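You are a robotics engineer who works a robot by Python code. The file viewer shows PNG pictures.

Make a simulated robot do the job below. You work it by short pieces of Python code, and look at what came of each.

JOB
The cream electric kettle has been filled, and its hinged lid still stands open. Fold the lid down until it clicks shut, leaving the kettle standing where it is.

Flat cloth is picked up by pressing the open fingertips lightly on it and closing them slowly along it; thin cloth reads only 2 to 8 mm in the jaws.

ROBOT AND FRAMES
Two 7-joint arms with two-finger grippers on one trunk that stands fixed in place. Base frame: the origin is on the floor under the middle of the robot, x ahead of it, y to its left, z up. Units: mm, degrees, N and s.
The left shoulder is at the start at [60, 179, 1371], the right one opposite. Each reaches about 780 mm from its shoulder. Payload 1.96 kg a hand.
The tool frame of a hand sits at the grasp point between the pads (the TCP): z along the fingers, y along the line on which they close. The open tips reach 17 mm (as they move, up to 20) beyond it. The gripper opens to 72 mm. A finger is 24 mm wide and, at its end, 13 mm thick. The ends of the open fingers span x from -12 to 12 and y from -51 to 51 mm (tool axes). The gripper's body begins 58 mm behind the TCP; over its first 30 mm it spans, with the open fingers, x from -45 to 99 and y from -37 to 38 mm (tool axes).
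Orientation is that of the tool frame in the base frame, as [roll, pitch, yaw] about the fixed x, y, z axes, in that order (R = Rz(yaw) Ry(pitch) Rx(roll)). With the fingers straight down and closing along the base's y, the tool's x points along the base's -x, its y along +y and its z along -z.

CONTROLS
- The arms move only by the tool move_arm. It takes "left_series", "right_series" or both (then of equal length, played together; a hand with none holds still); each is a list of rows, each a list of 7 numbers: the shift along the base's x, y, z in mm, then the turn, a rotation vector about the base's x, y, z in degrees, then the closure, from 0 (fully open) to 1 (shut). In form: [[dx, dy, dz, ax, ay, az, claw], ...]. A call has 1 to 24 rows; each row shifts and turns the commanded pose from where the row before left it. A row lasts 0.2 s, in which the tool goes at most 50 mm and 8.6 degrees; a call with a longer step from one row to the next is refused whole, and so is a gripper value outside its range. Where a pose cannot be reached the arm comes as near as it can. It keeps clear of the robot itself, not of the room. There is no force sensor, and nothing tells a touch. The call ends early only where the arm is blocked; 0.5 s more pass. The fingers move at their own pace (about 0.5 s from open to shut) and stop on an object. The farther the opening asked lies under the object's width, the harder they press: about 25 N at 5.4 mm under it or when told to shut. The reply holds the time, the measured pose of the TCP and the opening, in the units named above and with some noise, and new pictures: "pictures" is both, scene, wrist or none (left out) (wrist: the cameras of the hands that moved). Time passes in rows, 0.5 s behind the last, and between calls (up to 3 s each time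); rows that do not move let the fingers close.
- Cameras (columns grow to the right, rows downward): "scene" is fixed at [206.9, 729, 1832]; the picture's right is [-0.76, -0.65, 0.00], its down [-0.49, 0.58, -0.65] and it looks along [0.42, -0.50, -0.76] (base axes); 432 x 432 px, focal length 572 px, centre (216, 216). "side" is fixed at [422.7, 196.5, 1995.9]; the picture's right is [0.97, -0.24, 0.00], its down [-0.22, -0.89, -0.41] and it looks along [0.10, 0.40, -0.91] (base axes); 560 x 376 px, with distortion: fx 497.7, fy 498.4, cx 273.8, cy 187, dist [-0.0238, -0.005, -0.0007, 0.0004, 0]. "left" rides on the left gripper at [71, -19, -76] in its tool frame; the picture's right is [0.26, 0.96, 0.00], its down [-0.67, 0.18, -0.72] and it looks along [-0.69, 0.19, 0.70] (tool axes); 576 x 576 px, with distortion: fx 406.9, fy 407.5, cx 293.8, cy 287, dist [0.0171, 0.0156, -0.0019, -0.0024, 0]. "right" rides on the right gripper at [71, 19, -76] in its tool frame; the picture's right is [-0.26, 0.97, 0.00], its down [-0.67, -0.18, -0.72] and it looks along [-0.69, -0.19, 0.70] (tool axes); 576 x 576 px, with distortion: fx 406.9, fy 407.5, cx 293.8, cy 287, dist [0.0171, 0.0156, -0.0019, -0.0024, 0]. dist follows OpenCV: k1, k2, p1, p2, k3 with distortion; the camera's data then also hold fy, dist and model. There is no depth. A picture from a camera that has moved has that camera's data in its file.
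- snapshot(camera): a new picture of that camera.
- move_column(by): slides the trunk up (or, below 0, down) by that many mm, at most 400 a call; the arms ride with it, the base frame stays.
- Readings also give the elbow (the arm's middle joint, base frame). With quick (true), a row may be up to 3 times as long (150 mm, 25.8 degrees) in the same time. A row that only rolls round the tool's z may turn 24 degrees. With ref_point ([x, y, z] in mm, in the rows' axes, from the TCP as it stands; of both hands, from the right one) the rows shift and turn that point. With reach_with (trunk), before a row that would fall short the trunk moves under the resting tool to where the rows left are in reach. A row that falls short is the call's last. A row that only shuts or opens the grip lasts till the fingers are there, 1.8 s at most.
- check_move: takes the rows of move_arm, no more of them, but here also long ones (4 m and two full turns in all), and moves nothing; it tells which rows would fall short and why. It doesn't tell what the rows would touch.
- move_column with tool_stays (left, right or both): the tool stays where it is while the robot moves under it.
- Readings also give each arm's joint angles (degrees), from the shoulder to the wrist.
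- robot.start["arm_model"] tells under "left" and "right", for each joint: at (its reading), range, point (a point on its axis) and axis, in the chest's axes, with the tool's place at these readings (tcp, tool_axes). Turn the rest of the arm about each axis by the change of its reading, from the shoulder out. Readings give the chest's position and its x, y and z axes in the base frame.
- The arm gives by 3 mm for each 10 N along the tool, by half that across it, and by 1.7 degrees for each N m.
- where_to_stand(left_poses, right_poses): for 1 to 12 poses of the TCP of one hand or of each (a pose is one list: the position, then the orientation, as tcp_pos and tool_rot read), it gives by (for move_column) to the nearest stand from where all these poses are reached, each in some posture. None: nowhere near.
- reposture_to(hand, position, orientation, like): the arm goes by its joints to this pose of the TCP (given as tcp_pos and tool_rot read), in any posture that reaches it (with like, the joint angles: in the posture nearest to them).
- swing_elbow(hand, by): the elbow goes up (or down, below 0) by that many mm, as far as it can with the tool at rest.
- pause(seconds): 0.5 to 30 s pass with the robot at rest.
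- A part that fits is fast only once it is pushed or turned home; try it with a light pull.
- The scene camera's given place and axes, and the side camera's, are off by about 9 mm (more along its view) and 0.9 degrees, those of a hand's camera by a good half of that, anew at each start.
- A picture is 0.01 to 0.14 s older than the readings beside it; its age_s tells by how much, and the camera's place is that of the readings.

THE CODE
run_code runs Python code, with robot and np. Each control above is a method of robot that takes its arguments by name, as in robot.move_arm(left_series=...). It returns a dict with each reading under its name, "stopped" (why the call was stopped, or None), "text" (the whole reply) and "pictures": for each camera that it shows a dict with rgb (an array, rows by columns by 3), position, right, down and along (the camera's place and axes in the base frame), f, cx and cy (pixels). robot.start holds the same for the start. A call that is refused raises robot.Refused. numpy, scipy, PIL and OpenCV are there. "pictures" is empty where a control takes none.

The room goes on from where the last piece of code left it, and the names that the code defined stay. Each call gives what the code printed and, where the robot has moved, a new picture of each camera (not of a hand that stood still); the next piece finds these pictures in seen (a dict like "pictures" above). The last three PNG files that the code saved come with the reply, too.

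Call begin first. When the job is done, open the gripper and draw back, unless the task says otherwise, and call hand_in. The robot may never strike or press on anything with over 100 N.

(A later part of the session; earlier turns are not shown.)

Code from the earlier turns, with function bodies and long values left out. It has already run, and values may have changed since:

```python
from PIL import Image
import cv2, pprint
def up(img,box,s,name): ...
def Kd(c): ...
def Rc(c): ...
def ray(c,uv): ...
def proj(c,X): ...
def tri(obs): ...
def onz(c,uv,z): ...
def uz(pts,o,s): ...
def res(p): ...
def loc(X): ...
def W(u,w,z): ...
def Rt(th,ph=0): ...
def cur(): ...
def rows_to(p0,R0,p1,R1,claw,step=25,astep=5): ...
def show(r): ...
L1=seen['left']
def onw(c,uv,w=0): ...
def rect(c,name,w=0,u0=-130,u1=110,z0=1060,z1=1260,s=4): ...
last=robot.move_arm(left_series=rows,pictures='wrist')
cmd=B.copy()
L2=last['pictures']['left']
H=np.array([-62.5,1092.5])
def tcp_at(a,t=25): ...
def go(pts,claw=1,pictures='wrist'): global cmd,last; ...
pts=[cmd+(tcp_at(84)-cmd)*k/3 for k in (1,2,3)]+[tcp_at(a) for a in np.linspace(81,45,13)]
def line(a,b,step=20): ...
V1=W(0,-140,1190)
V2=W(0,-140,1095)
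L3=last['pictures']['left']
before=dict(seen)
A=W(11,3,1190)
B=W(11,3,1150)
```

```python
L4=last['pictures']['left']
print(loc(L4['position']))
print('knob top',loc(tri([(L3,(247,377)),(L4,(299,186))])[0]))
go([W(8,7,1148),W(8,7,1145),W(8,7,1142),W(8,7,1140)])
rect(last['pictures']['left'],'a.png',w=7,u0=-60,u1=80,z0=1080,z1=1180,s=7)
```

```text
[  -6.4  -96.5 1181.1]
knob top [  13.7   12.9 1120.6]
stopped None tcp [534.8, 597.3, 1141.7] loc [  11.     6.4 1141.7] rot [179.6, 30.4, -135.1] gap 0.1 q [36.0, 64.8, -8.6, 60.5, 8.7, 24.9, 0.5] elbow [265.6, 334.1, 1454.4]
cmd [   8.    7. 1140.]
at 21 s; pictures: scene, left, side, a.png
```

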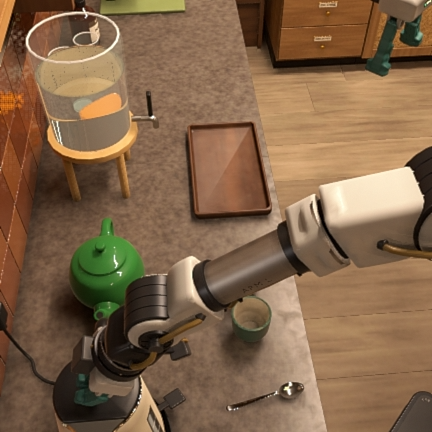

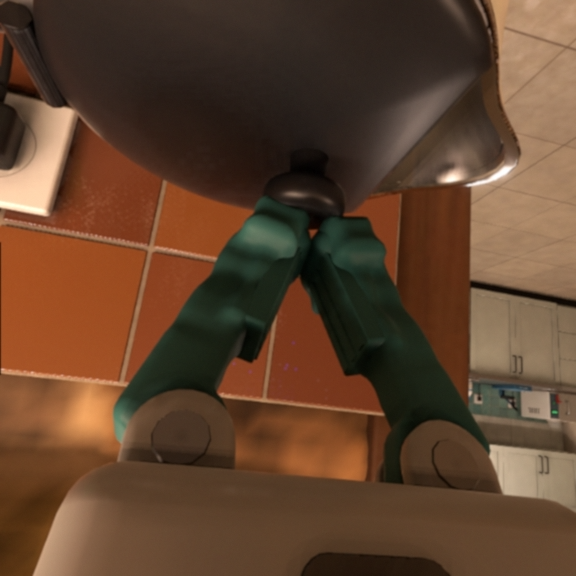

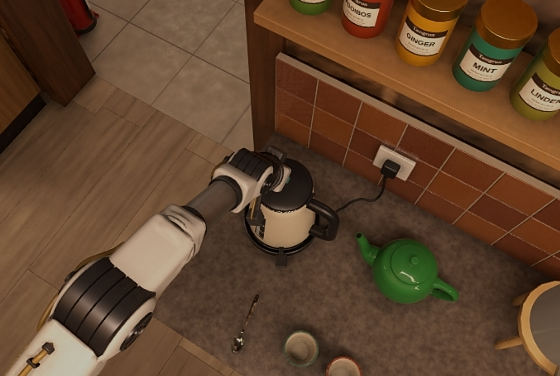

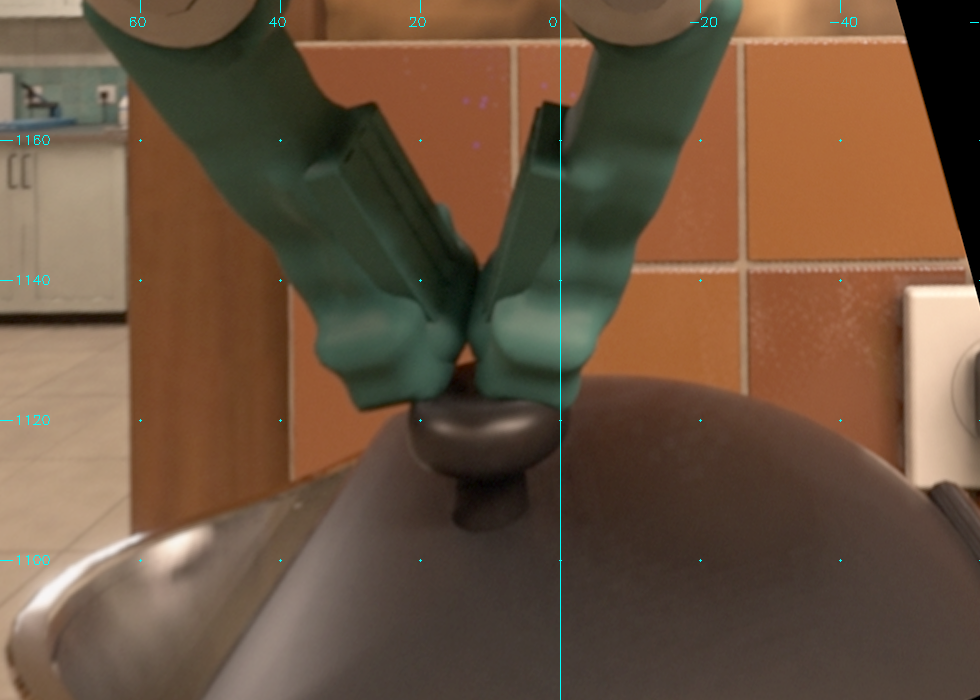

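```python
pics=[last['pictures']['left']]
for z in (1138,1136,1134,1132):
    go([W(8,7,z)]); pics.append(last['pictures']['left'])
rect(pics[-1],'a.png',w=7,u0=-60,u1=80,z0=1080,z1=1180,s=7)
Image.fromarray(np.vstack([p['rgb'][100:280,200:576] for p in pics])).save('b.png')
```

```text
stopped None tcp [535.3, 597.4, 1141.6] loc [  10.7    6.9 1141.6] rot [179.6, 30.5, -135.1] gap 0.1 q [36.1, 64.9, -8.6, 60.3, 8.7, 24.8, 0.5] elbow [265.6, 334.1, 1454.4]
cmd [   8.    7. 1138.]
stopped None tcp [535.3, 597.4, 1141.4] loc [  10.7    6.9 1141.4] rot [179.7, 30.5, -135.0] gap 0.1 q [36.1, 65.1, -8.5, 60.1, 8.7, 24.7, 0.5] elbow [268.4, 338.3, 1452.2]
cmd [   8.    7. 1136.]
stopped None tcp [535.3, 597.5, 1141.2] loc [  10.7    6.9 1141.2] rot [179.6, 30.6, -135.1] gap 0.1 q [36.2, 65.4, -8.5, 59.7, 8.8, 25.0, 0.5] elbow [265.0, 336.7, 1453.8]
cmd [   8.    7. 1134.]
stopped None tcp [535.3, 597.5, 1141.2] loc [  10.7    6.9 1141.2] rot [179.6, 30.6, -135.1] gap 0.1 q [36.2, 65.6, -8.4, 59.4, 8.8, 25.0, 0.5] elbow [267.4, 335.9, 1452.1]
cmd [   8.    7. 1132.]
at 22 s; pictures: scene, side, a.png, b.png
```

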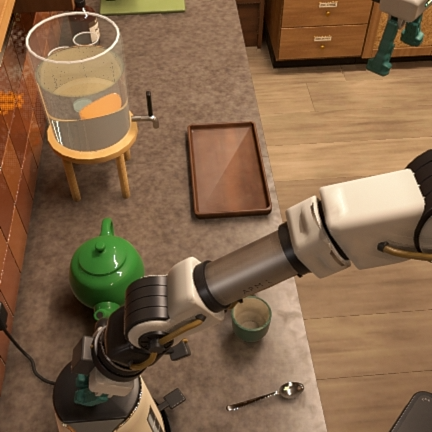

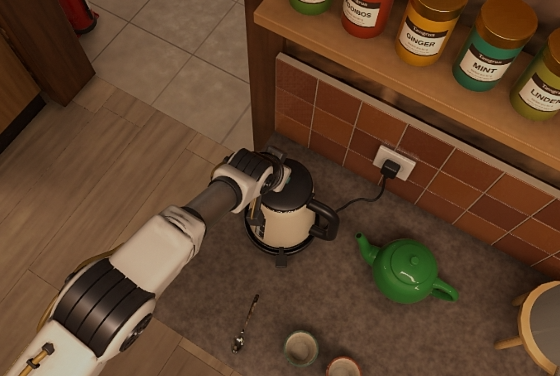

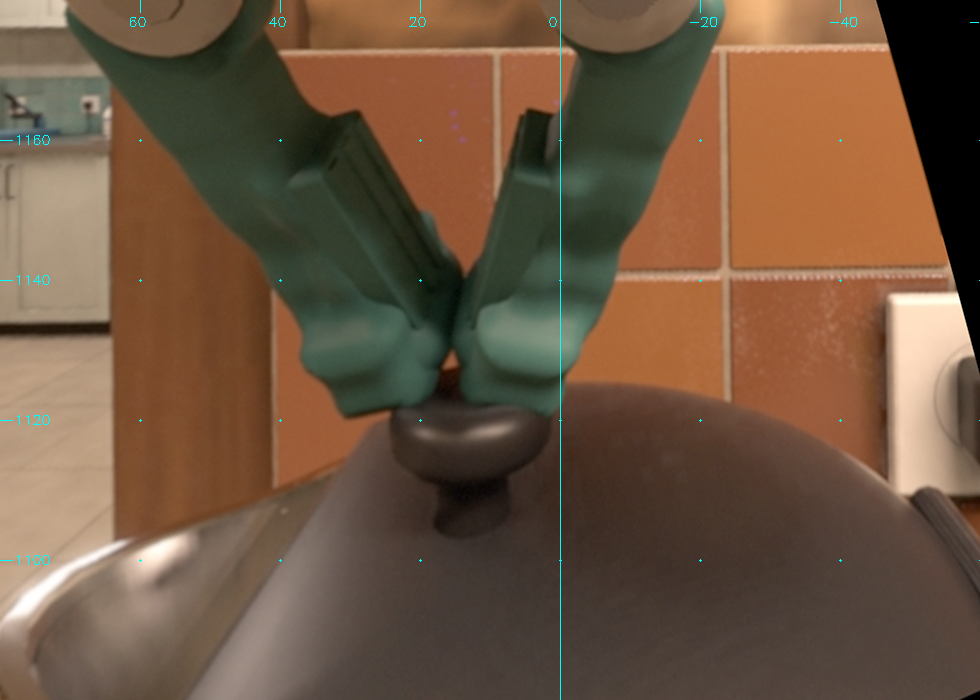

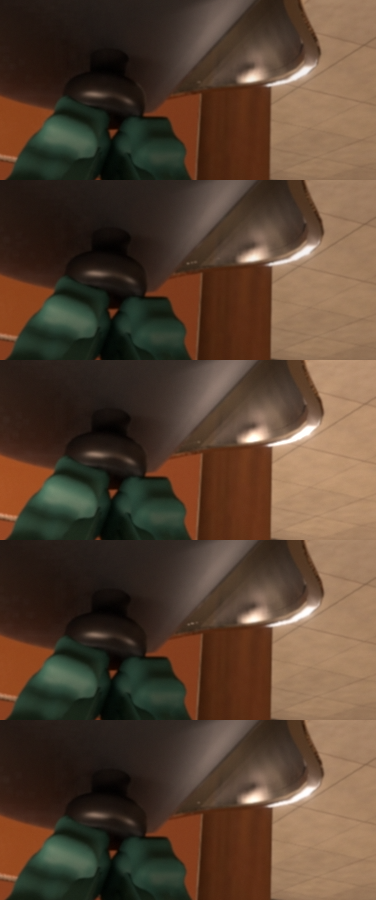

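```python
go([W(8,7,1140),W(8,7,1150),W(8,5,1165),W(8,-10,1180)]+line(W(8,-10,1180),W(8,-100,1180)),pictures='none')
VP=W(20,-88,1135)
rows=rows_to(cmd,Rt(30),W(20,-100,1160),Rt(70),0)+rows_to(W(20,-100,1160),Rt(70),VP,Rt(70),0,step=15)
print(robot.check_move(left_series=rows)['text'])
last=robot.move_arm(left_series=rows,pictures='wrist'); cmd=VP.copy(); show(last)
L5=last['pictures']['left']; print(loc(L5['position']))
rect(L5,'a.png',w=5,u0=-90,u1=90,z0=1060,z1=1140,s=7)
```

```text
stopped None tcp [459.5, 521.2, 1180.7] loc [  10.4 -100.6 1180.7] rot [179.7, 30.2, -135.1] gap 0.1 q [32.5, 39.5, -8.7, 99.9, 8.2, 11.0, -0.3] elbow [224.6, 290.5, 1559.9]
cmd [   8. -100. 1180.]
every row is in reach
stopped None tcp [458.3, 539.2, 1137.3] loc [  24.   -88.7 1137.3] rot [179.4, 70.2, -135.2] gap 72.1 q [36.1, 55.9, -4.8, 109.1, 5.9, -54.8, 2.4] elbow [255.7, 324.6, 1494.3]
[   3.7 -183.4 1097.1]
at 27 s; pictures: scene, left, side, a.png
```

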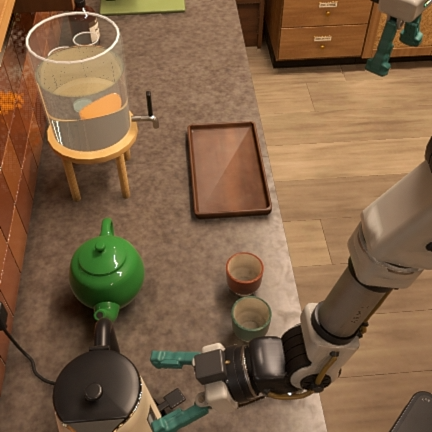

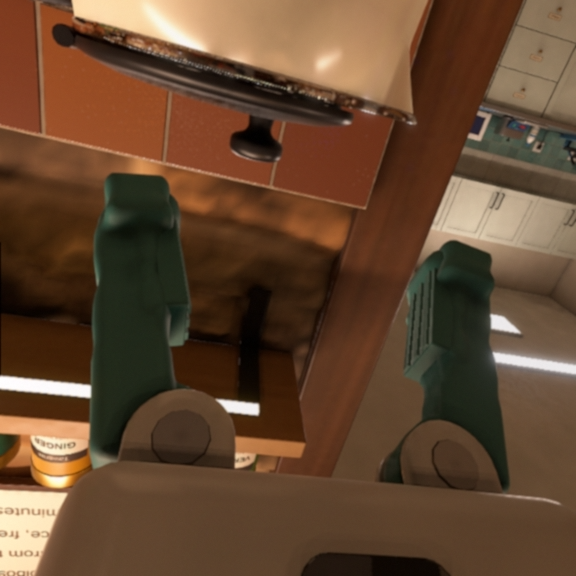

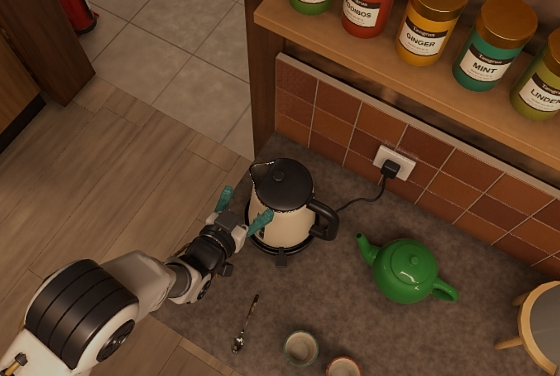

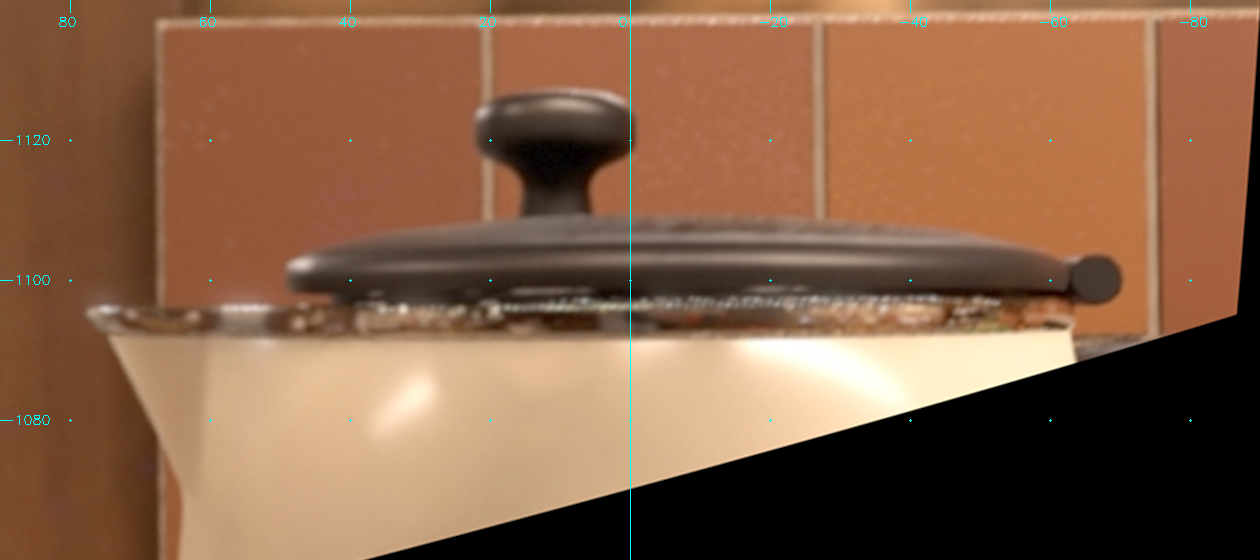

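```python
up((255*(L5['rgb']/255.)**0.6).astype(np.uint8),(40,0,430,180),3,'c.png')
rows=rows_to(cmd,Rt(70),W(0,-140,1140),Rt(30),0)+rows_to(W(0,-140,1140),Rt(30),V2,Rt(30),0,step=20)+[[0]*7]*3
last=robot.move_arm(left_series=rows,pictures='wrist'); cmd=V2.copy(); show(last)
L6=last['pictures']['left']
g=lambda im:(255*(im/255.)**0.6).astype(np.uint8)
a=[cv2.resize(g(c['rgb'])[290:390,180:365],None,fx=5,fy=5,interpolation=cv2.INTER_CUBIC)[::-1,::-1] for c in (L3,L6)]
Image.fromarray(np.vstack(a)).save('a.png')
def shift(A,B,box):
    x0,y0,x1,y1=box;s=8;m=8
    t=cv2.resize(cv2.cvtColor(A,cv2.COLOR_RGB2GRAY)[y0:y1,x0:x1],None,fx=s,fy=s,interpolation=cv2.INTER_CUBIC)
    b=cv2.resize(cv2.cvtColor(B,cv2.COLOR_RGB2GRAY)[y0-m:y1+m,x0-m:x1+m],None,fx=s,fy=s,interpolation=cv2.INTER_CUBIC)
    r=cv2.matchTemplate(b,t,cv2.TM_CCOEFF_NORMED);_,mx,_,l=cv2.minMaxLoc(r);return l[0]/s-m,l[1]/s-m,round(mx,3)
for nm,box in dict(knob=(224,355,270,384),spout=(325,315,360,349),window=(262,190,312,225),rim=(200,292,300,310)).items(): print(nm,shift(L3['rgb'],L6['rgb'],box))
```

```text
stopped None tcp [436.6, 488.5, 1096.6] loc [   3.5 -139.9 1096.6] rot [179.9, 30.0, -135.1] gap 72.1 q [33.2, 47.9, -5.4, 106.4, 10.3, -4.0, -1.4] elbow [247.0, 304.2, 1525.9]
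knob (1.0, 0.375, 0.996)
spout (1.875, 0.625, 0.97)
window (1.875, -0.25, 0.999)
rim (0.25, 0.0, 0.997)
at 30 s; pictures: scene, left, side, c.png, a.png
```

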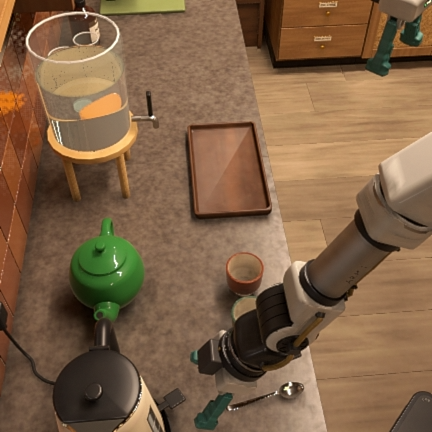

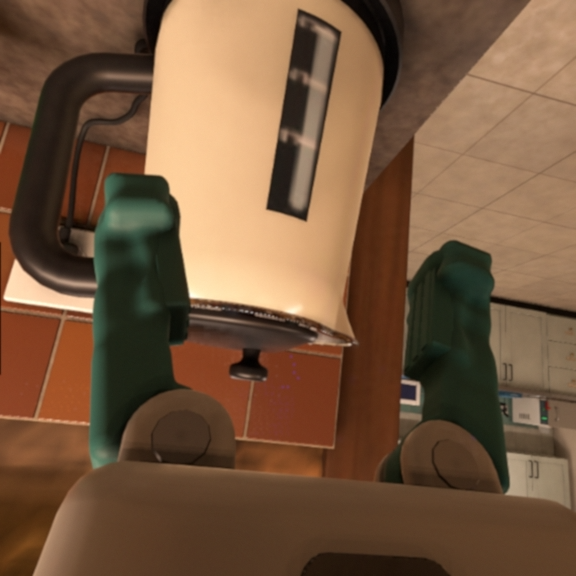

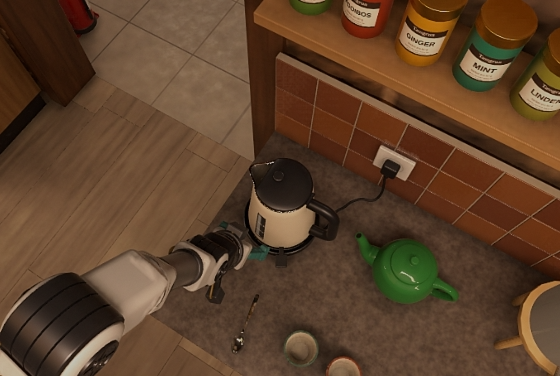

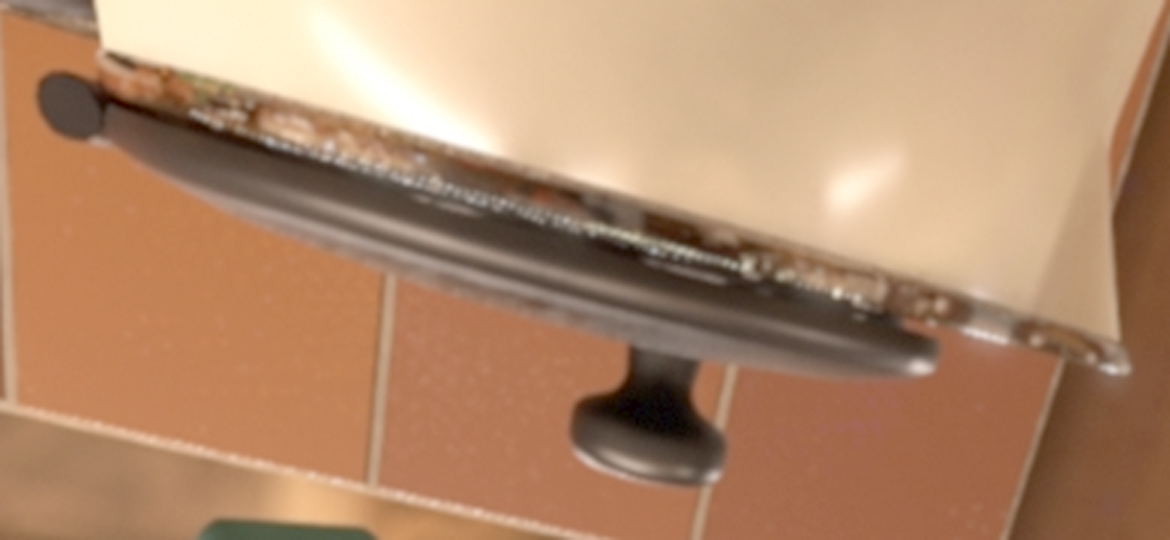

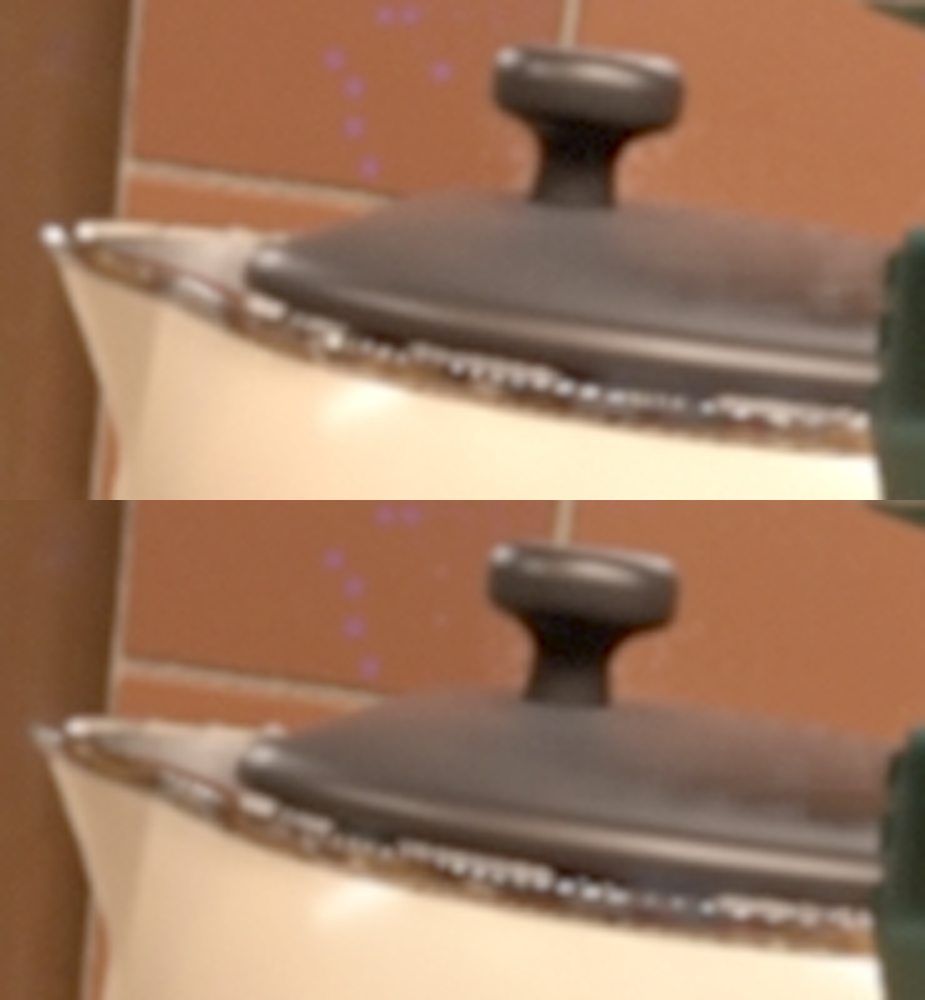

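```python
go(line(cmd,V1),claw=0.5,pictures='none')
A=W(8,4,1185); B=W(8,4,1140)
go(line(cmd,A)+line(A,B,10),claw=0.5)
rect(last['pictures']['left'],'a.png',w=7,u0=-60,u1=80,z0=1080,z1=1180,s=7)
```

```text
stopped None tcp [436.8, 487.2, 1190.7] loc [   2.4 -140.7 1190.7] rot [179.7, 30.1, -135.1] gap 36.0 q [28.7, 32.4, -10.9, 110.3, 10.0, 8.1, -1.0] elbow [209.6, 267.9, 1583.3]
cmd [   0. -140. 1190.]
stopped None tcp [532.2, 594.0, 1141.9] loc [  10.5    2.3 1141.9] rot [179.7, 30.1, -135.1] gap 36.0 q [35.6, 64.2, -9.3, 61.6, 10.7, 24.9, -1.0] elbow [265.4, 333.3, 1458.6]
cmd [   8.    4. 1140.]
at 35 s; pictures: scene, left, side, a.png
```

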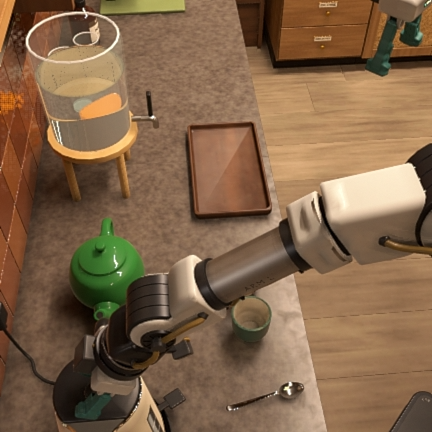

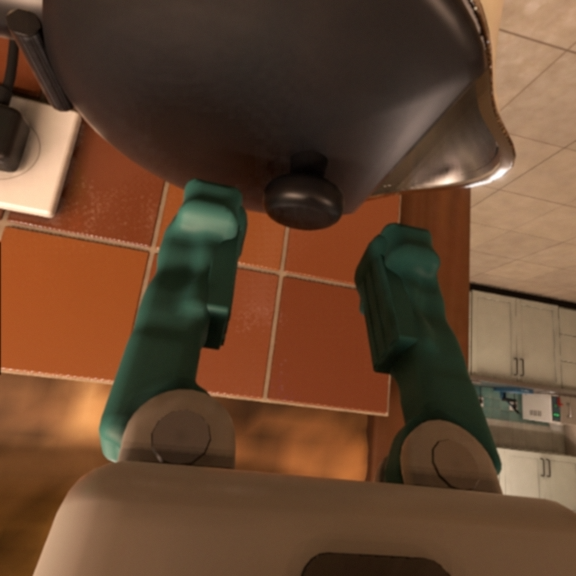

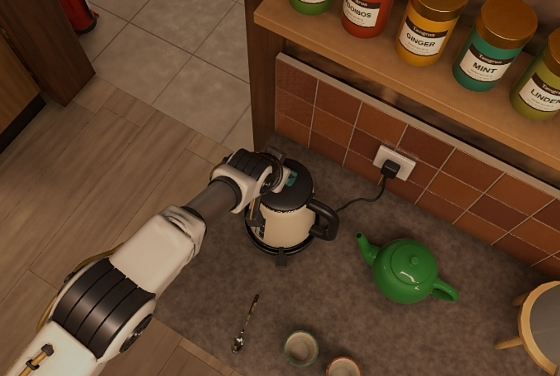

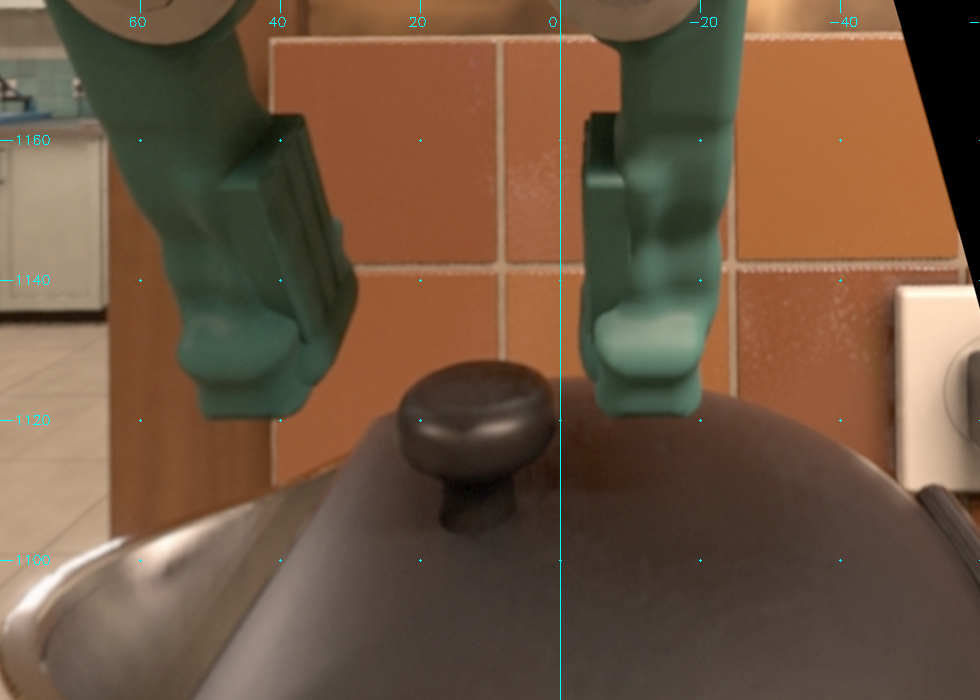

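```python
go([W(6,5,1136),W(6,5,1131),W(6,5,1127)],claw=0.5,pictures='none')
go([cmd.copy()]*3,claw=0.64)
rect(last['pictures']['left'],'a.png',w=7,u0=-60,u1=80,z0=1080,z1=1180,s=7)
```

```text
stopped None tcp [536.0, 593.7, 1126.9] loc [   7.6    4.7 1126.9] rot [179.6, 30.1, -135.1] gap 36.0 q [35.4, 66.3, -9.3, 60.2, 10.7, 24.1, -0.6] elbow [268.9, 334.4, 1448.6]
cmd [   6.    5. 1127.]
stopped None tcp [535.9, 593.7, 1127.4] loc [   7.6    4.7 1127.4] rot [179.7, 29.9, -135.2] gap 26.2 q [35.5, 66.3, -9.3, 60.2, 10.7, 24.3, -0.6] elbow [268.9, 334.4, 1448.6]
cmd [   6.    5. 1127.]
at 37 s; pictures: scene, left, side, a.png
```

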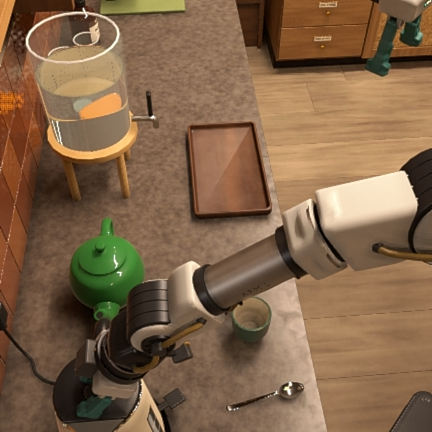

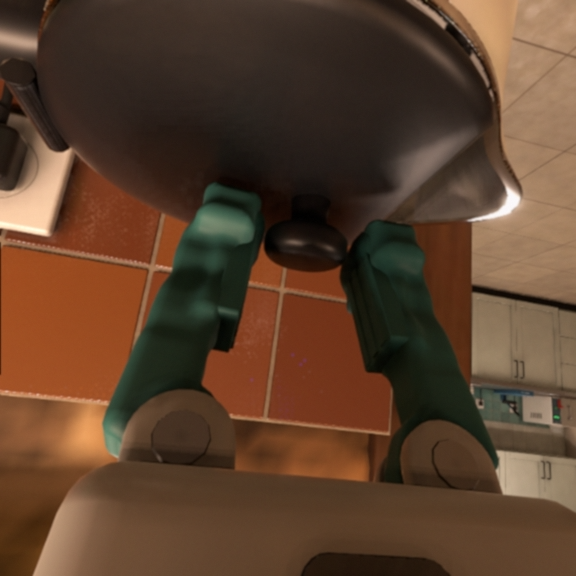

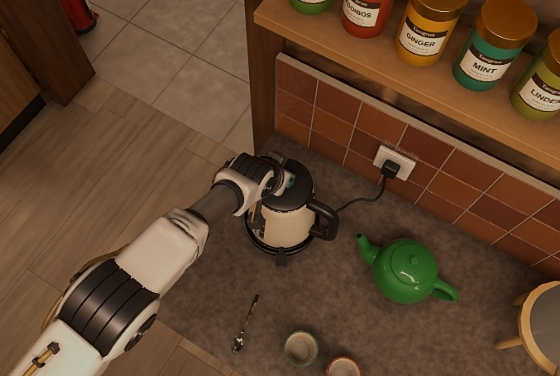

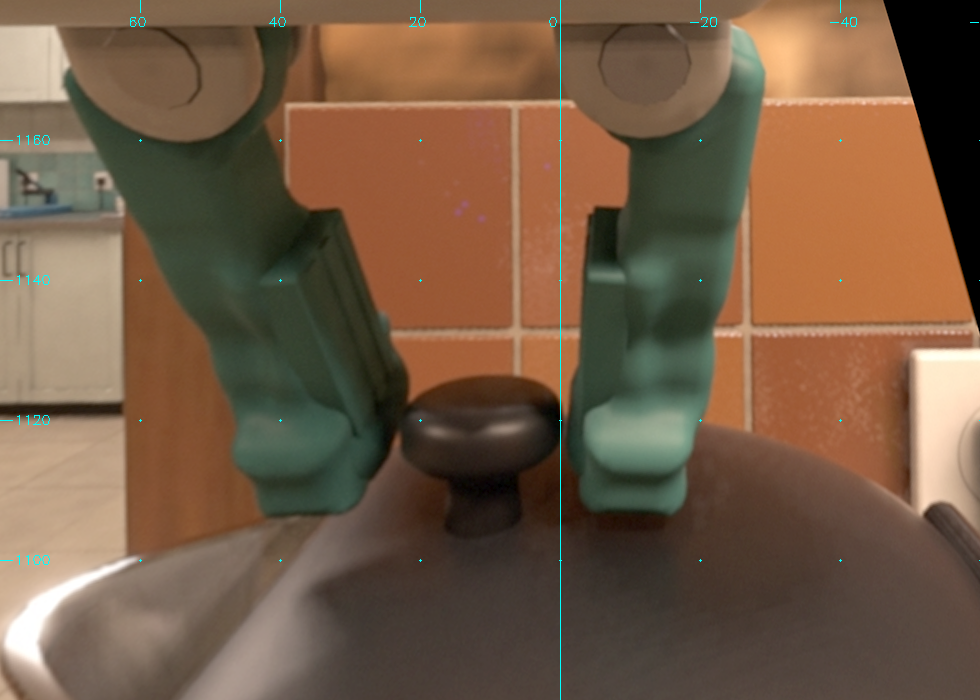

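```python
go([cmd.copy()]*4,claw=0.725); pp=[last['pictures']['left']]
for z in (1128,1129):
    go([W(6,5,z)]*2,claw=0.725); pp.append(last['pictures']['left'])
    for nm,box in dict(knob=(280,200,335,275),spout=(480,170,530,228),socket=(15,195,75,245),hinge=(10,55,45,100)).items(): print('  ',nm,shift(pp[0]['rgb'],pp[-1]['rgb'],box))
Image.fromarray(np.vstack([g(p['rgb'][0:300]) for p in pp])).save('b.png')
```

```text
stopped None tcp [536.3, 593.2, 1126.7] loc [   7.     4.6 1126.7] rot [179.9, 30.2, -135.0] gap 23.3 q [35.6, 66.2, -9.1, 60.6, 10.8, 23.6, -0.9] elbow [268.1, 335.5, 1447.6]
cmd [   6.    5. 1127.]
stopped None tcp [536.3, 593.2, 1126.9] loc [   7.     4.6 1126.9] rot [179.8, 30.1, -135.2] gap 23.3 q [35.5, 66.1, -9.2, 60.7, 10.7, 23.6, -0.8] elbow [268.4, 335.2, 1449.8]
cmd [   6.    5. 1128.]
   knob (0.0, 0.0, 0.997)
   spout (0.0, -0.875, 0.999)
   socket (-0.25, 0.375, 0.999)
   hinge (0.0, -0.125, 0.993)
stopped None tcp [535.9, 593.8, 1129.3] loc [   7.7    4.7 1129.3] rot [179.8, 30.1, -135.3] gap 23.3 q [35.6, 66.1, -9.2, 60.3, 10.7, 24.1, -0.9] elbow [269.8, 333.0, 1447.4]
cmd [   6.    5. 1129.]
   knob (0.625, -0.75, 0.99)
   spout (1.375, -4.5, 0.991)
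   socket (1.375, -0.875, 0.999)
   hinge (4.0, -4.5, 0.975)
at 39 s; pictures: scene, side, b.png
```

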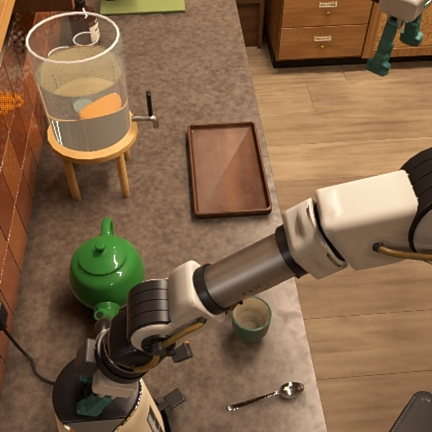

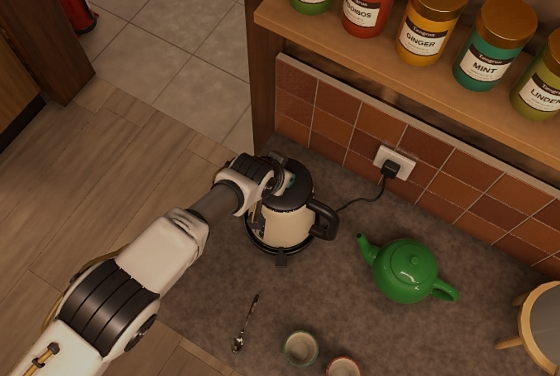

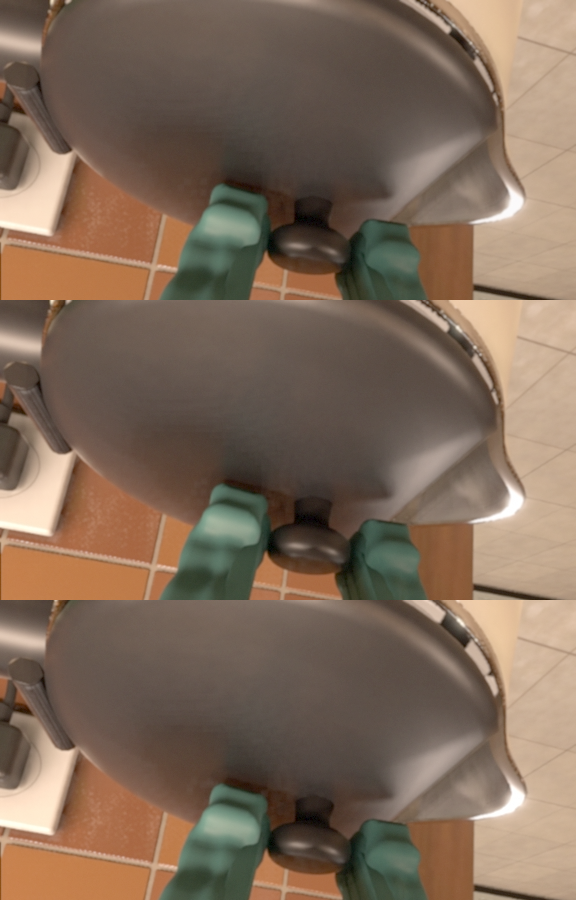

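```python
def arc(dz): return W(6-0.33*dz-0.007*dz*dz,5,1127+dz)
for dz in (3,4,6,8,10):
    go([arc(dz)]*2,claw=0.725,pictures='none')
for dz in (8,7,6,5,4,3,2):
    go([arc(dz)]*2,claw=0.725,pictures='wrist'); 
    im=last['pictures']['left']['rgb']; pp.append(last['pictures']['left'])
Image.fromarray(np.vstack([g(p['rgb'][0:300]) for p in (pp[0],pp[3],pp[-1])])).save('b.png')
```

```text
stopped None tcp [535.9, 593.6, 1129.5] loc [   7.6    4.6 1129.5] rot [179.8, 30.1, -135.3] gap 23.3 q [35.6, 65.9, -9.1, 60.7, 10.7, 23.9, -0.9] elbow [269.2, 337.4, 1452.4]
cmd [   4.9    5.  1130. ]
stopped None tcp [536.2, 593.6, 1131.0] loc [   7.4    4.8 1131. ] rot [179.7, 30.1, -135.3] gap 23.8 q [35.3, 65.6, -9.3, 60.9, 10.7, 24.0, -0.7] elbow [271.2, 332.4, 1453.2]
cmd [   4.6    5.  1131. ]
stopped None tcp [535.3, 592.3, 1132.5] loc [   7.1    3.3 1132.5] rot [179.7, 30.1, -135.3] gap 23.8 q [35.2, 65.4, -9.4, 60.9, 10.7, 24.1, -0.6] elbow [271.5, 333.5, 1455.4]
cmd [   3.8    5.  1133. ]
stopped None tcp [537.3, 591.7, 1135.5] loc [   5.2    4.2 1135.5] rot [179.7, 30.2, -135.3] gap 23.8 q [35.0, 65.2, -9.6, 61.0, 10.6, 24.3, -0.4] elbow [272.0, 329.3, 1452.3]
cmd [   2.9    5.  1135. ]
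stopped None tcp [538.3, 590.2, 1137.7] loc [   3.5    3.9 1137.7] rot [179.7, 30.2, -135.2] gap 23.1 q [34.7, 64.8, -9.7, 61.2, 10.6, 24.5, -0.2] elbow [269.4, 331.7, 1457.0]
cmd [   2.    5. 1137.]
stopped None tcp [538.9, 592.0, 1137.6] loc [   4.3    5.6 1137.6] rot [-179.7, 30.3, -134.8] gap 23.1 q [35.2, 65.0, -9.2, 61.0, 10.8, 24.4, -0.5] elbow [266.7, 331.3, 1456.9]
cmd [   2.9    5.  1135. ]
stopped None tcp [538.8, 592.1, 1137.4] loc [   4.5    5.6 1137.4] rot [-179.5, 30.3, -134.9] gap 23.1 q [35.5, 65.0, -8.8, 60.9, 10.9, 24.3, -0.8] elbow [270.0, 331.8, 1455.2]
cmd [   3.3    5.  1134. ]
stopped None tcp [537.7, 591.6, 1135.6] loc [   4.9    4.5 1135.6] rot [-179.4, 30.2, -134.8] gap 23.1 q [35.7, 65.2, -8.7, 60.9, 11.0, 24.2, -1.0] elbow [270.0, 334.1, 1455.3]
cmd [   3.8    5.  1133. ]
stopped None tcp [537.8, 591.3, 1134.6] loc [   4.6    4.3 1134.6] rot [-179.3, 30.2, -134.8] gap 23.1 q [35.9, 65.3, -8.5, 60.8, 11.0, 24.1, -1.1] elbow [265.4, 335.3, 1449.6]
cmd [   4.2    5.  1132. ]
stopped None tcp [536.9, 592.1, 1132.7] loc [   5.8    4.2 1132.7] rot [-179.4, 30.3, -134.8] gap 23.1 q [35.9, 65.7, -8.6, 60.3, 11.0, 24.4, -1.0] elbow [267.5, 334.8, 1450.4]
cmd [   4.6    5.  1131. ]
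stopped None tcp [535.5, 593.2, 1133.2] loc [   7.6    4.  1133.2] rot [-179.3, 30.3, -134.8] gap 23.1 q [36.0, 65.6, -8.4, 60.6, 11.1, 24.0, -1.2] elbow [267.4, 338.4, 1453.6]
cmd [   4.9    5.  1130. ]
stopped None tcp [536.4, 592.3, 1132.8] loc [   6.3    4.  1132.8] rot [-179.3, 30.3, -134.7] gap 23.1 q [36.1, 65.7, -8.4, 60.6, 11.1, 23.9, -1.3] elbow [266.8, 335.3, 1449.4]
cmd [   5.3    5.  1129. ]
at 45 s; pictures: scene, side, b.png
```

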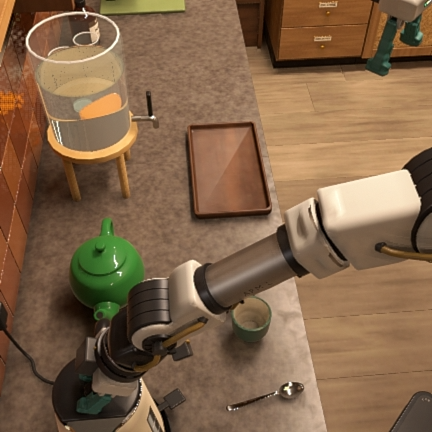

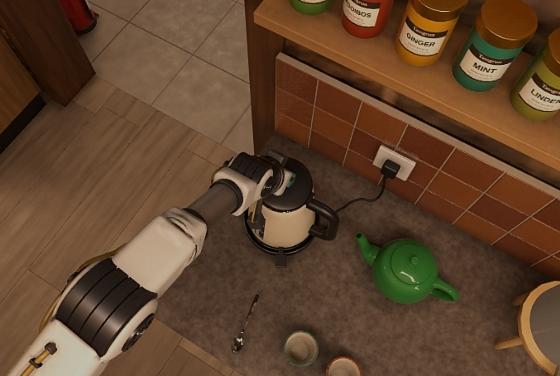

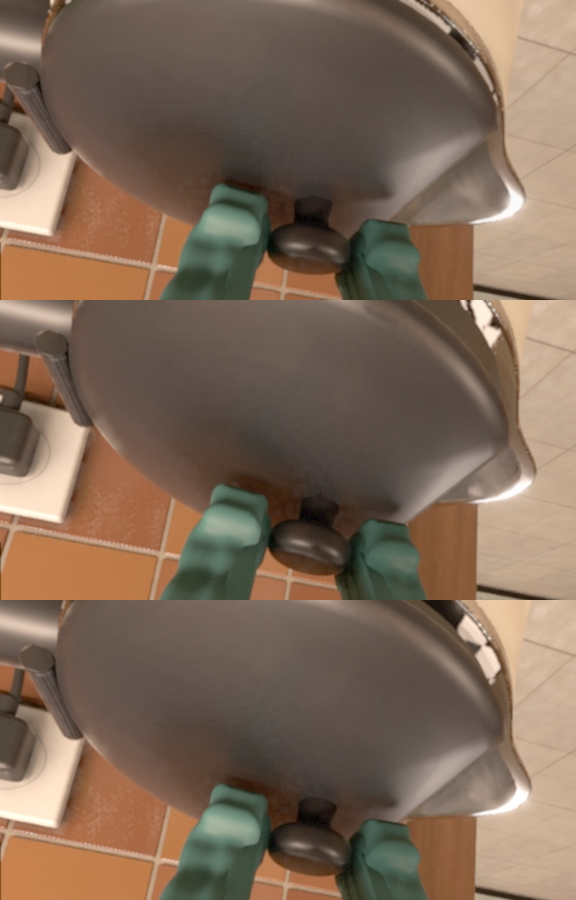

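```python
go([arc(5)]*2,claw=0.725,pictures='none')
go([cmd.copy()]*3,claw=0.45,pictures='none')
go(line(cmd,W(6,6,1160),10),claw=0.45,pictures='none')
go([cmd.copy()]*4+[W(7,7,1155),W(7,7,1150)],claw=1); q=[last['pictures']['left']]
for z in (1147,1145,1143,1141,1139,1137,1135):
    go([W(8,7,z)]*2); q.append(last['pictures']['left'])
ims=[g(p['rgb'][0:280,200:576]) for p in q]
Image.fromarray(np.hstack([np.vstack(ims[:4]),np.vstack(ims[4:])])).save('b.png')
```

```text
stopped None tcp [536.6, 592.1, 1133.3] loc [   6.     4.  1133.3] rot [-179.8, 30.2, -134.9] gap 23.1 q [35.6, 65.5, -8.9, 60.9, 10.9, 23.9, -0.9] elbow [265.9, 335.3, 1455.3]
cmd [   4.2    5.  1132. ]
stopped None tcp [537.3, 593.8, 1133.6] loc [   6.7    5.7 1133.6] rot [179.6, 30.2, -135.3] gap 39.3 q [35.1, 65.5, -9.6, 60.8, 10.6, 24.1, -0.5] elbow [268.0, 333.2, 1452.7]
cmd [   4.2    5.  1132. ]
stopped None tcp [534.5, 595.6, 1160.8] loc [  10.     5.  1160.8] rot [179.6, 30.2, -135.3] gap 39.3 q [35.1, 61.9, -9.8, 61.9, 10.4, 26.6, -0.6] elbow [263.6, 329.2, 1467.4]
cmd [   6.    6. 1160.]
stopped None tcp [536.5, 595.7, 1150.7] loc [   8.6    6.5 1150.7] rot [179.6, 30.1, -135.3] gap 0.1 q [35.3, 63.5, -9.7, 60.8, 10.4, 26.2, -0.6] elbow [265.5, 334.3, 1460.6]
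cmd [   7.    7. 1150.]
stopped None tcp [535.3, 596.6, 1148.8] loc [  10.1    6.3 1148.8] rot [179.6, 30.1, -135.3] gap 0.1 q [35.6, 63.9, -9.5, 60.7, 10.5, 25.8, -0.8] elbow [264.7, 332.9, 1459.2]
cmd [   8.    7. 1147.]
stopped None tcp [534.7, 596.4, 1145.2] loc [  10.4    5.7 1145.2] rot [179.6, 30.1, -135.3] gap 0.1 q [35.6, 64.2, -9.5, 60.6, 10.5, 25.6, -0.9] elbow [265.2, 334.4, 1457.1]
cmd [   8.    7. 1145.]
stopped None tcp [534.9, 597.4, 1144.3] loc [  11.     6.6 1144.3] rot [179.6, 30.1, -135.3] gap 0.1 q [35.7, 64.6, -9.5, 60.5, 10.5, 25.4, -0.9] elbow [267.4, 333.7, 1455.2]
cmd [   8.    7. 1143.]
stopped None tcp [536.1, 598.4, 1141.8] loc [  10.8    8.1 1141.8] rot [179.6, 30.1, -135.3] gap 0.1 q [35.7, 65.1, -9.5, 59.8, 10.5, 25.6, -0.8] elbow [267.1, 335.3, 1452.9]
cmd [   8.    7. 1141.]
stopped None tcp [535.7, 596.8, 1140.5] loc [  10.     6.7 1140.5] rot [179.6, 30.2, -135.3] gap 0.1 q [35.6, 65.0, -9.5, 60.3, 10.5, 25.1, -0.8] elbow [267.8, 331.9, 1455.5]
cmd [   8.    7. 1139.]
stopped None tcp [535.6, 596.8, 1140.3] loc [  10.     6.6 1140.3] rot [179.7, 30.3, -135.3] gap 0.1 q [35.6, 65.1, -9.4, 60.1, 10.5, 25.1, -0.8] elbow [267.2, 332.7, 1453.3]
cmd [   8.    7. 1137.]
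stopped None tcp [535.6, 596.8, 1140.2] loc [  10.     6.6 1140.2] rot [179.6, 30.5, -135.3] gap 0.1 q [35.7, 65.3, -9.4, 59.9, 10.5, 24.9, -0.8] elbow [267.8, 335.6, 1454.0]
cmd [   8.    7. 1135.]
at 54 s; pictures: scene, left, side, b.png
```

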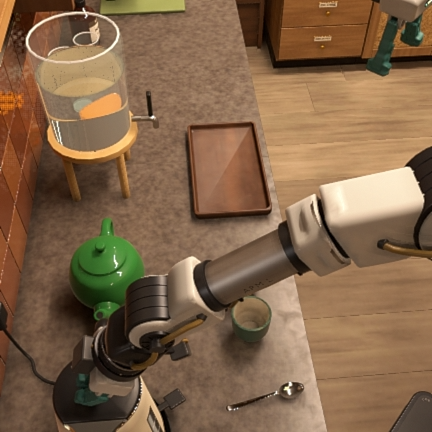

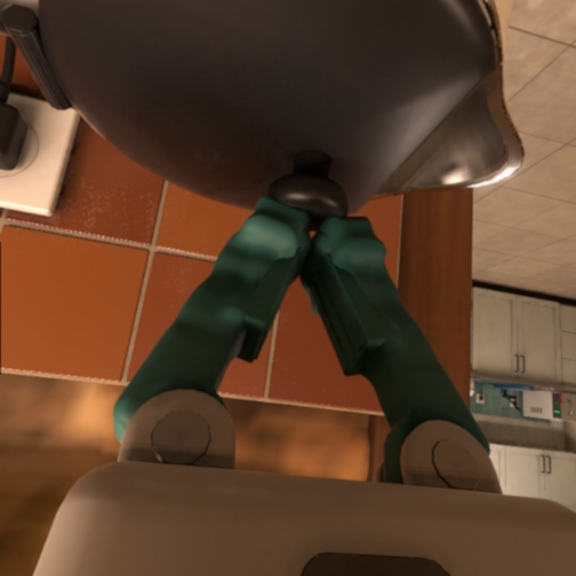

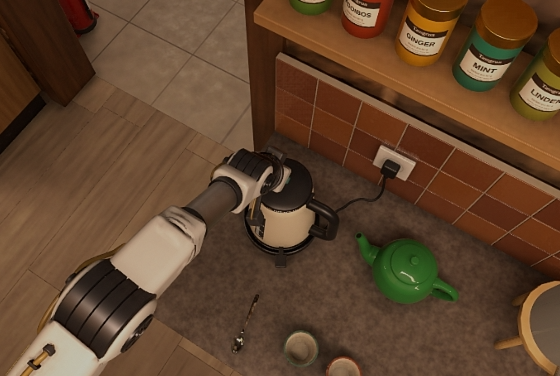

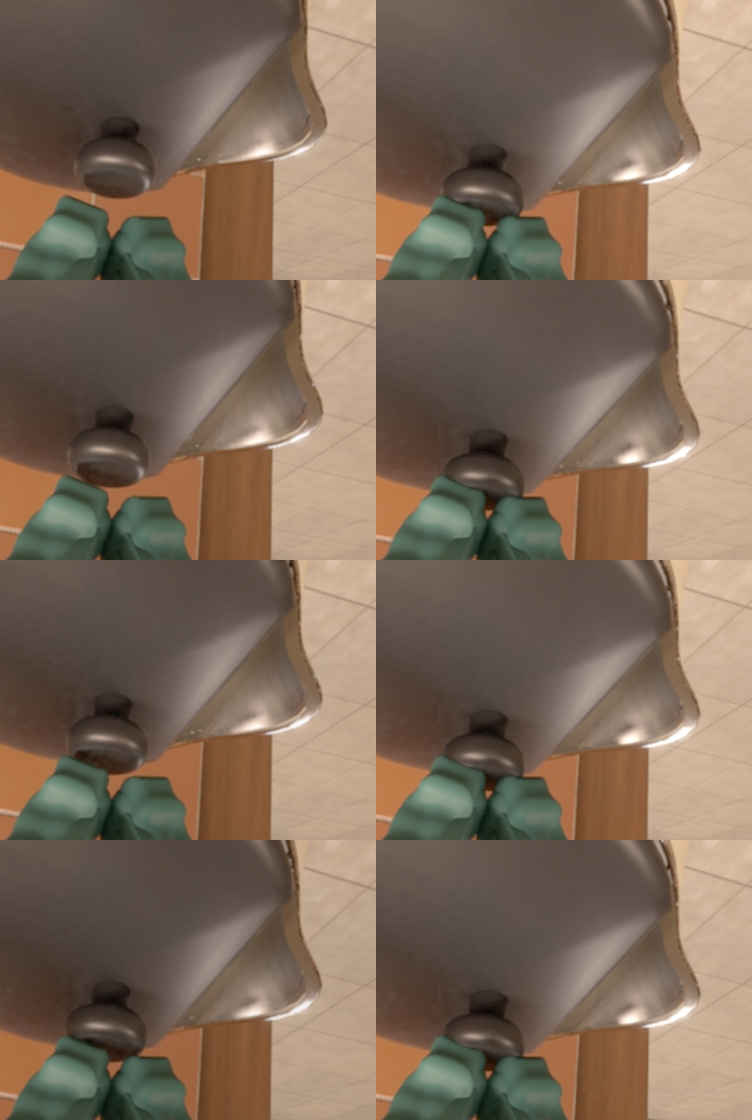

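```python
def find(A,B,box,m=45):
    x0,y0,x1,y1=box;s=6
    X0,Y0=max(0,x0-m),max(0,y0-m)
    t=cv2.resize(cv2.cvtColor(g(A),cv2.COLOR_RGB2GRAY)[y0:y1,x0:x1],None,fx=s,fy=s,interpolation=cv2.INTER_CUBIC)
    b=cv2.resize(cv2.cvtColor(g(B),cv2.COLOR_RGB2GRAY)[Y0:y1+m,X0:x1+m],None,fx=s,fy=s,interpolation=cv2.INTER_CUBIC)
    r=cv2.matchTemplate(b,t,cv2.TM_CCOEFF_NORMED);_,mx,_,l=cv2.minMaxLoc(r);return np.array([l[0]/s+X0-x0,l[1]/s+Y0-y0]),round(mx,2)
ref=pics[-1]['rgb']
allp=[('L4',L4)]+[('p%d'%i,p) for i,p in enumerate(pics)]+[('q%d'%i,p) for i,p in enumerate(q)]
for nm,p in allp:
    k,a=find(ref,p['rgb'],(275,145,345,192)); s_,b=find(ref,p['rgb'],(470,120,530,192)); h,c_=find(ref,p['rgb'],(35,70,80,115),m=30)
    print(nm,loc(p['position']),'knob',k.round(1),a,'spout',s_.round(1),b,'hinge',h.round(1),c_,'knob-mean',(k-(0.55*s_+0.45*h)).round(1))
a=[cv2.resize(g(p['rgb'])[0:230,330:540],None,fx=2.5,fy=2.5,interpolation=cv2.INTER_CUBIC) for p in (L4,q[0],pics[-1],q[-1])]
Image.fromarray(np.vstack([np.hstack(a[:2]),np.hstack(a[2:])])).save('a.png')
```

```text
L4 [  -6.4  -96.5 1181.1] knob [ -7.3 -27.7] 0.93 spout [-14.5 -19.7] 0.83 hinge [-0.7 -8.7] 0.86 knob-mean [  0.9 -13. ]
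p0 [  -9.8  -93.  1171.9] knob [-1.7 -0.7] 0.99 spout [-2.8 -0.5] 0.99 hinge [-0.7  1. ] 0.99 knob-mean [ 0.2 -0.8]
p1 [  -7.6  -92.8 1171.1] knob [ 0.2 -1.5] 0.99 spout [ 0.  -1.5] 1.0 hinge [ 0.2 -0.3] 0.99 knob-mean [ 0.1 -0.5]
p2 [  -7.6  -92.8 1170.8] knob [ 0.  -0.7] 0.99 spout [ 0.  -0.8] 1.0 hinge [ 0.  -0.2] 1.0 knob-mean [ 0.  -0.1]
p3 [  -7.5  -92.8 1170.8] knob [ 0.  -0.2] 0.99 spout [ 0.  -0.3] 1.0 hinge [-0.2 -0.2] 1.0 knob-mean [0.1 0.1]
p4 [  -7.5  -92.8 1170.6] knob [0. 0.] 1.0 spout [0. 0.] 1.0 hinge [0. 0.] 1.0 knob-mean [0. 0.]
q0 [ -10.5  -93.1 1182. ] knob [ 10.2 -35.3] 0.94 spout [  5.  -26.8] 0.91 hinge [ 5.2 -9.7] 0.83 knob-mean [  5.1 -16.2]
q1 [  -8.6  -91.7 1179.4] knob [  3.8 -25.2] 0.96 spout [  0.2 -18.8] 0.94 hinge [ 1.8 -6.8] 0.86 knob-mean [  2.9 -11.7]
q2 [  -8.6  -93.1 1176.8] knob [  2.3 -17.3] 0.97 spout [ -0.7 -12.8] 0.97 hinge [ 1.5 -4. ] 0.87 knob-mean [ 2.  -8.5]
q3 [  -8.3  -92.  1172.7] knob [ 0.3 -9.2] 0.98 spout [-1.5 -6.8] 0.98 hinge [ 1.3 -1. ] 0.9 knob-mean [ 0.6 -5. ]
q4 [  -7.9  -91.2 1172.8] knob [ 0.7 -5.3] 0.98 spout [ 0.8 -4. ] 0.99 hinge [2.7 0.3] 0.93 knob-mean [-1.  -3.3]
q5 [  -9.5  -93.6 1171.3] knob [1.8 0.5] 0.99 spout [0.2 0. ] 1.0 hinge [3.5 2.8] 0.98 knob-mean [ 0.2 -0.8]
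q6 [  -9.4  -93.7 1170.9] knob [1.8 1. ] 0.99 spout [0.3 0.5] 1.0 hinge [3.5 2.8] 0.99 knob-mean [ 0.1 -0.6]
q7 [  -8.2  -93.2 1171.4] knob [1.8 1.3] 0.99 spout [0.5 0.5] 1.0 hinge [3.3 2.5] 0.99 knob-mean [ 0.1 -0.1]
at 54 s; pictures: a.png
```

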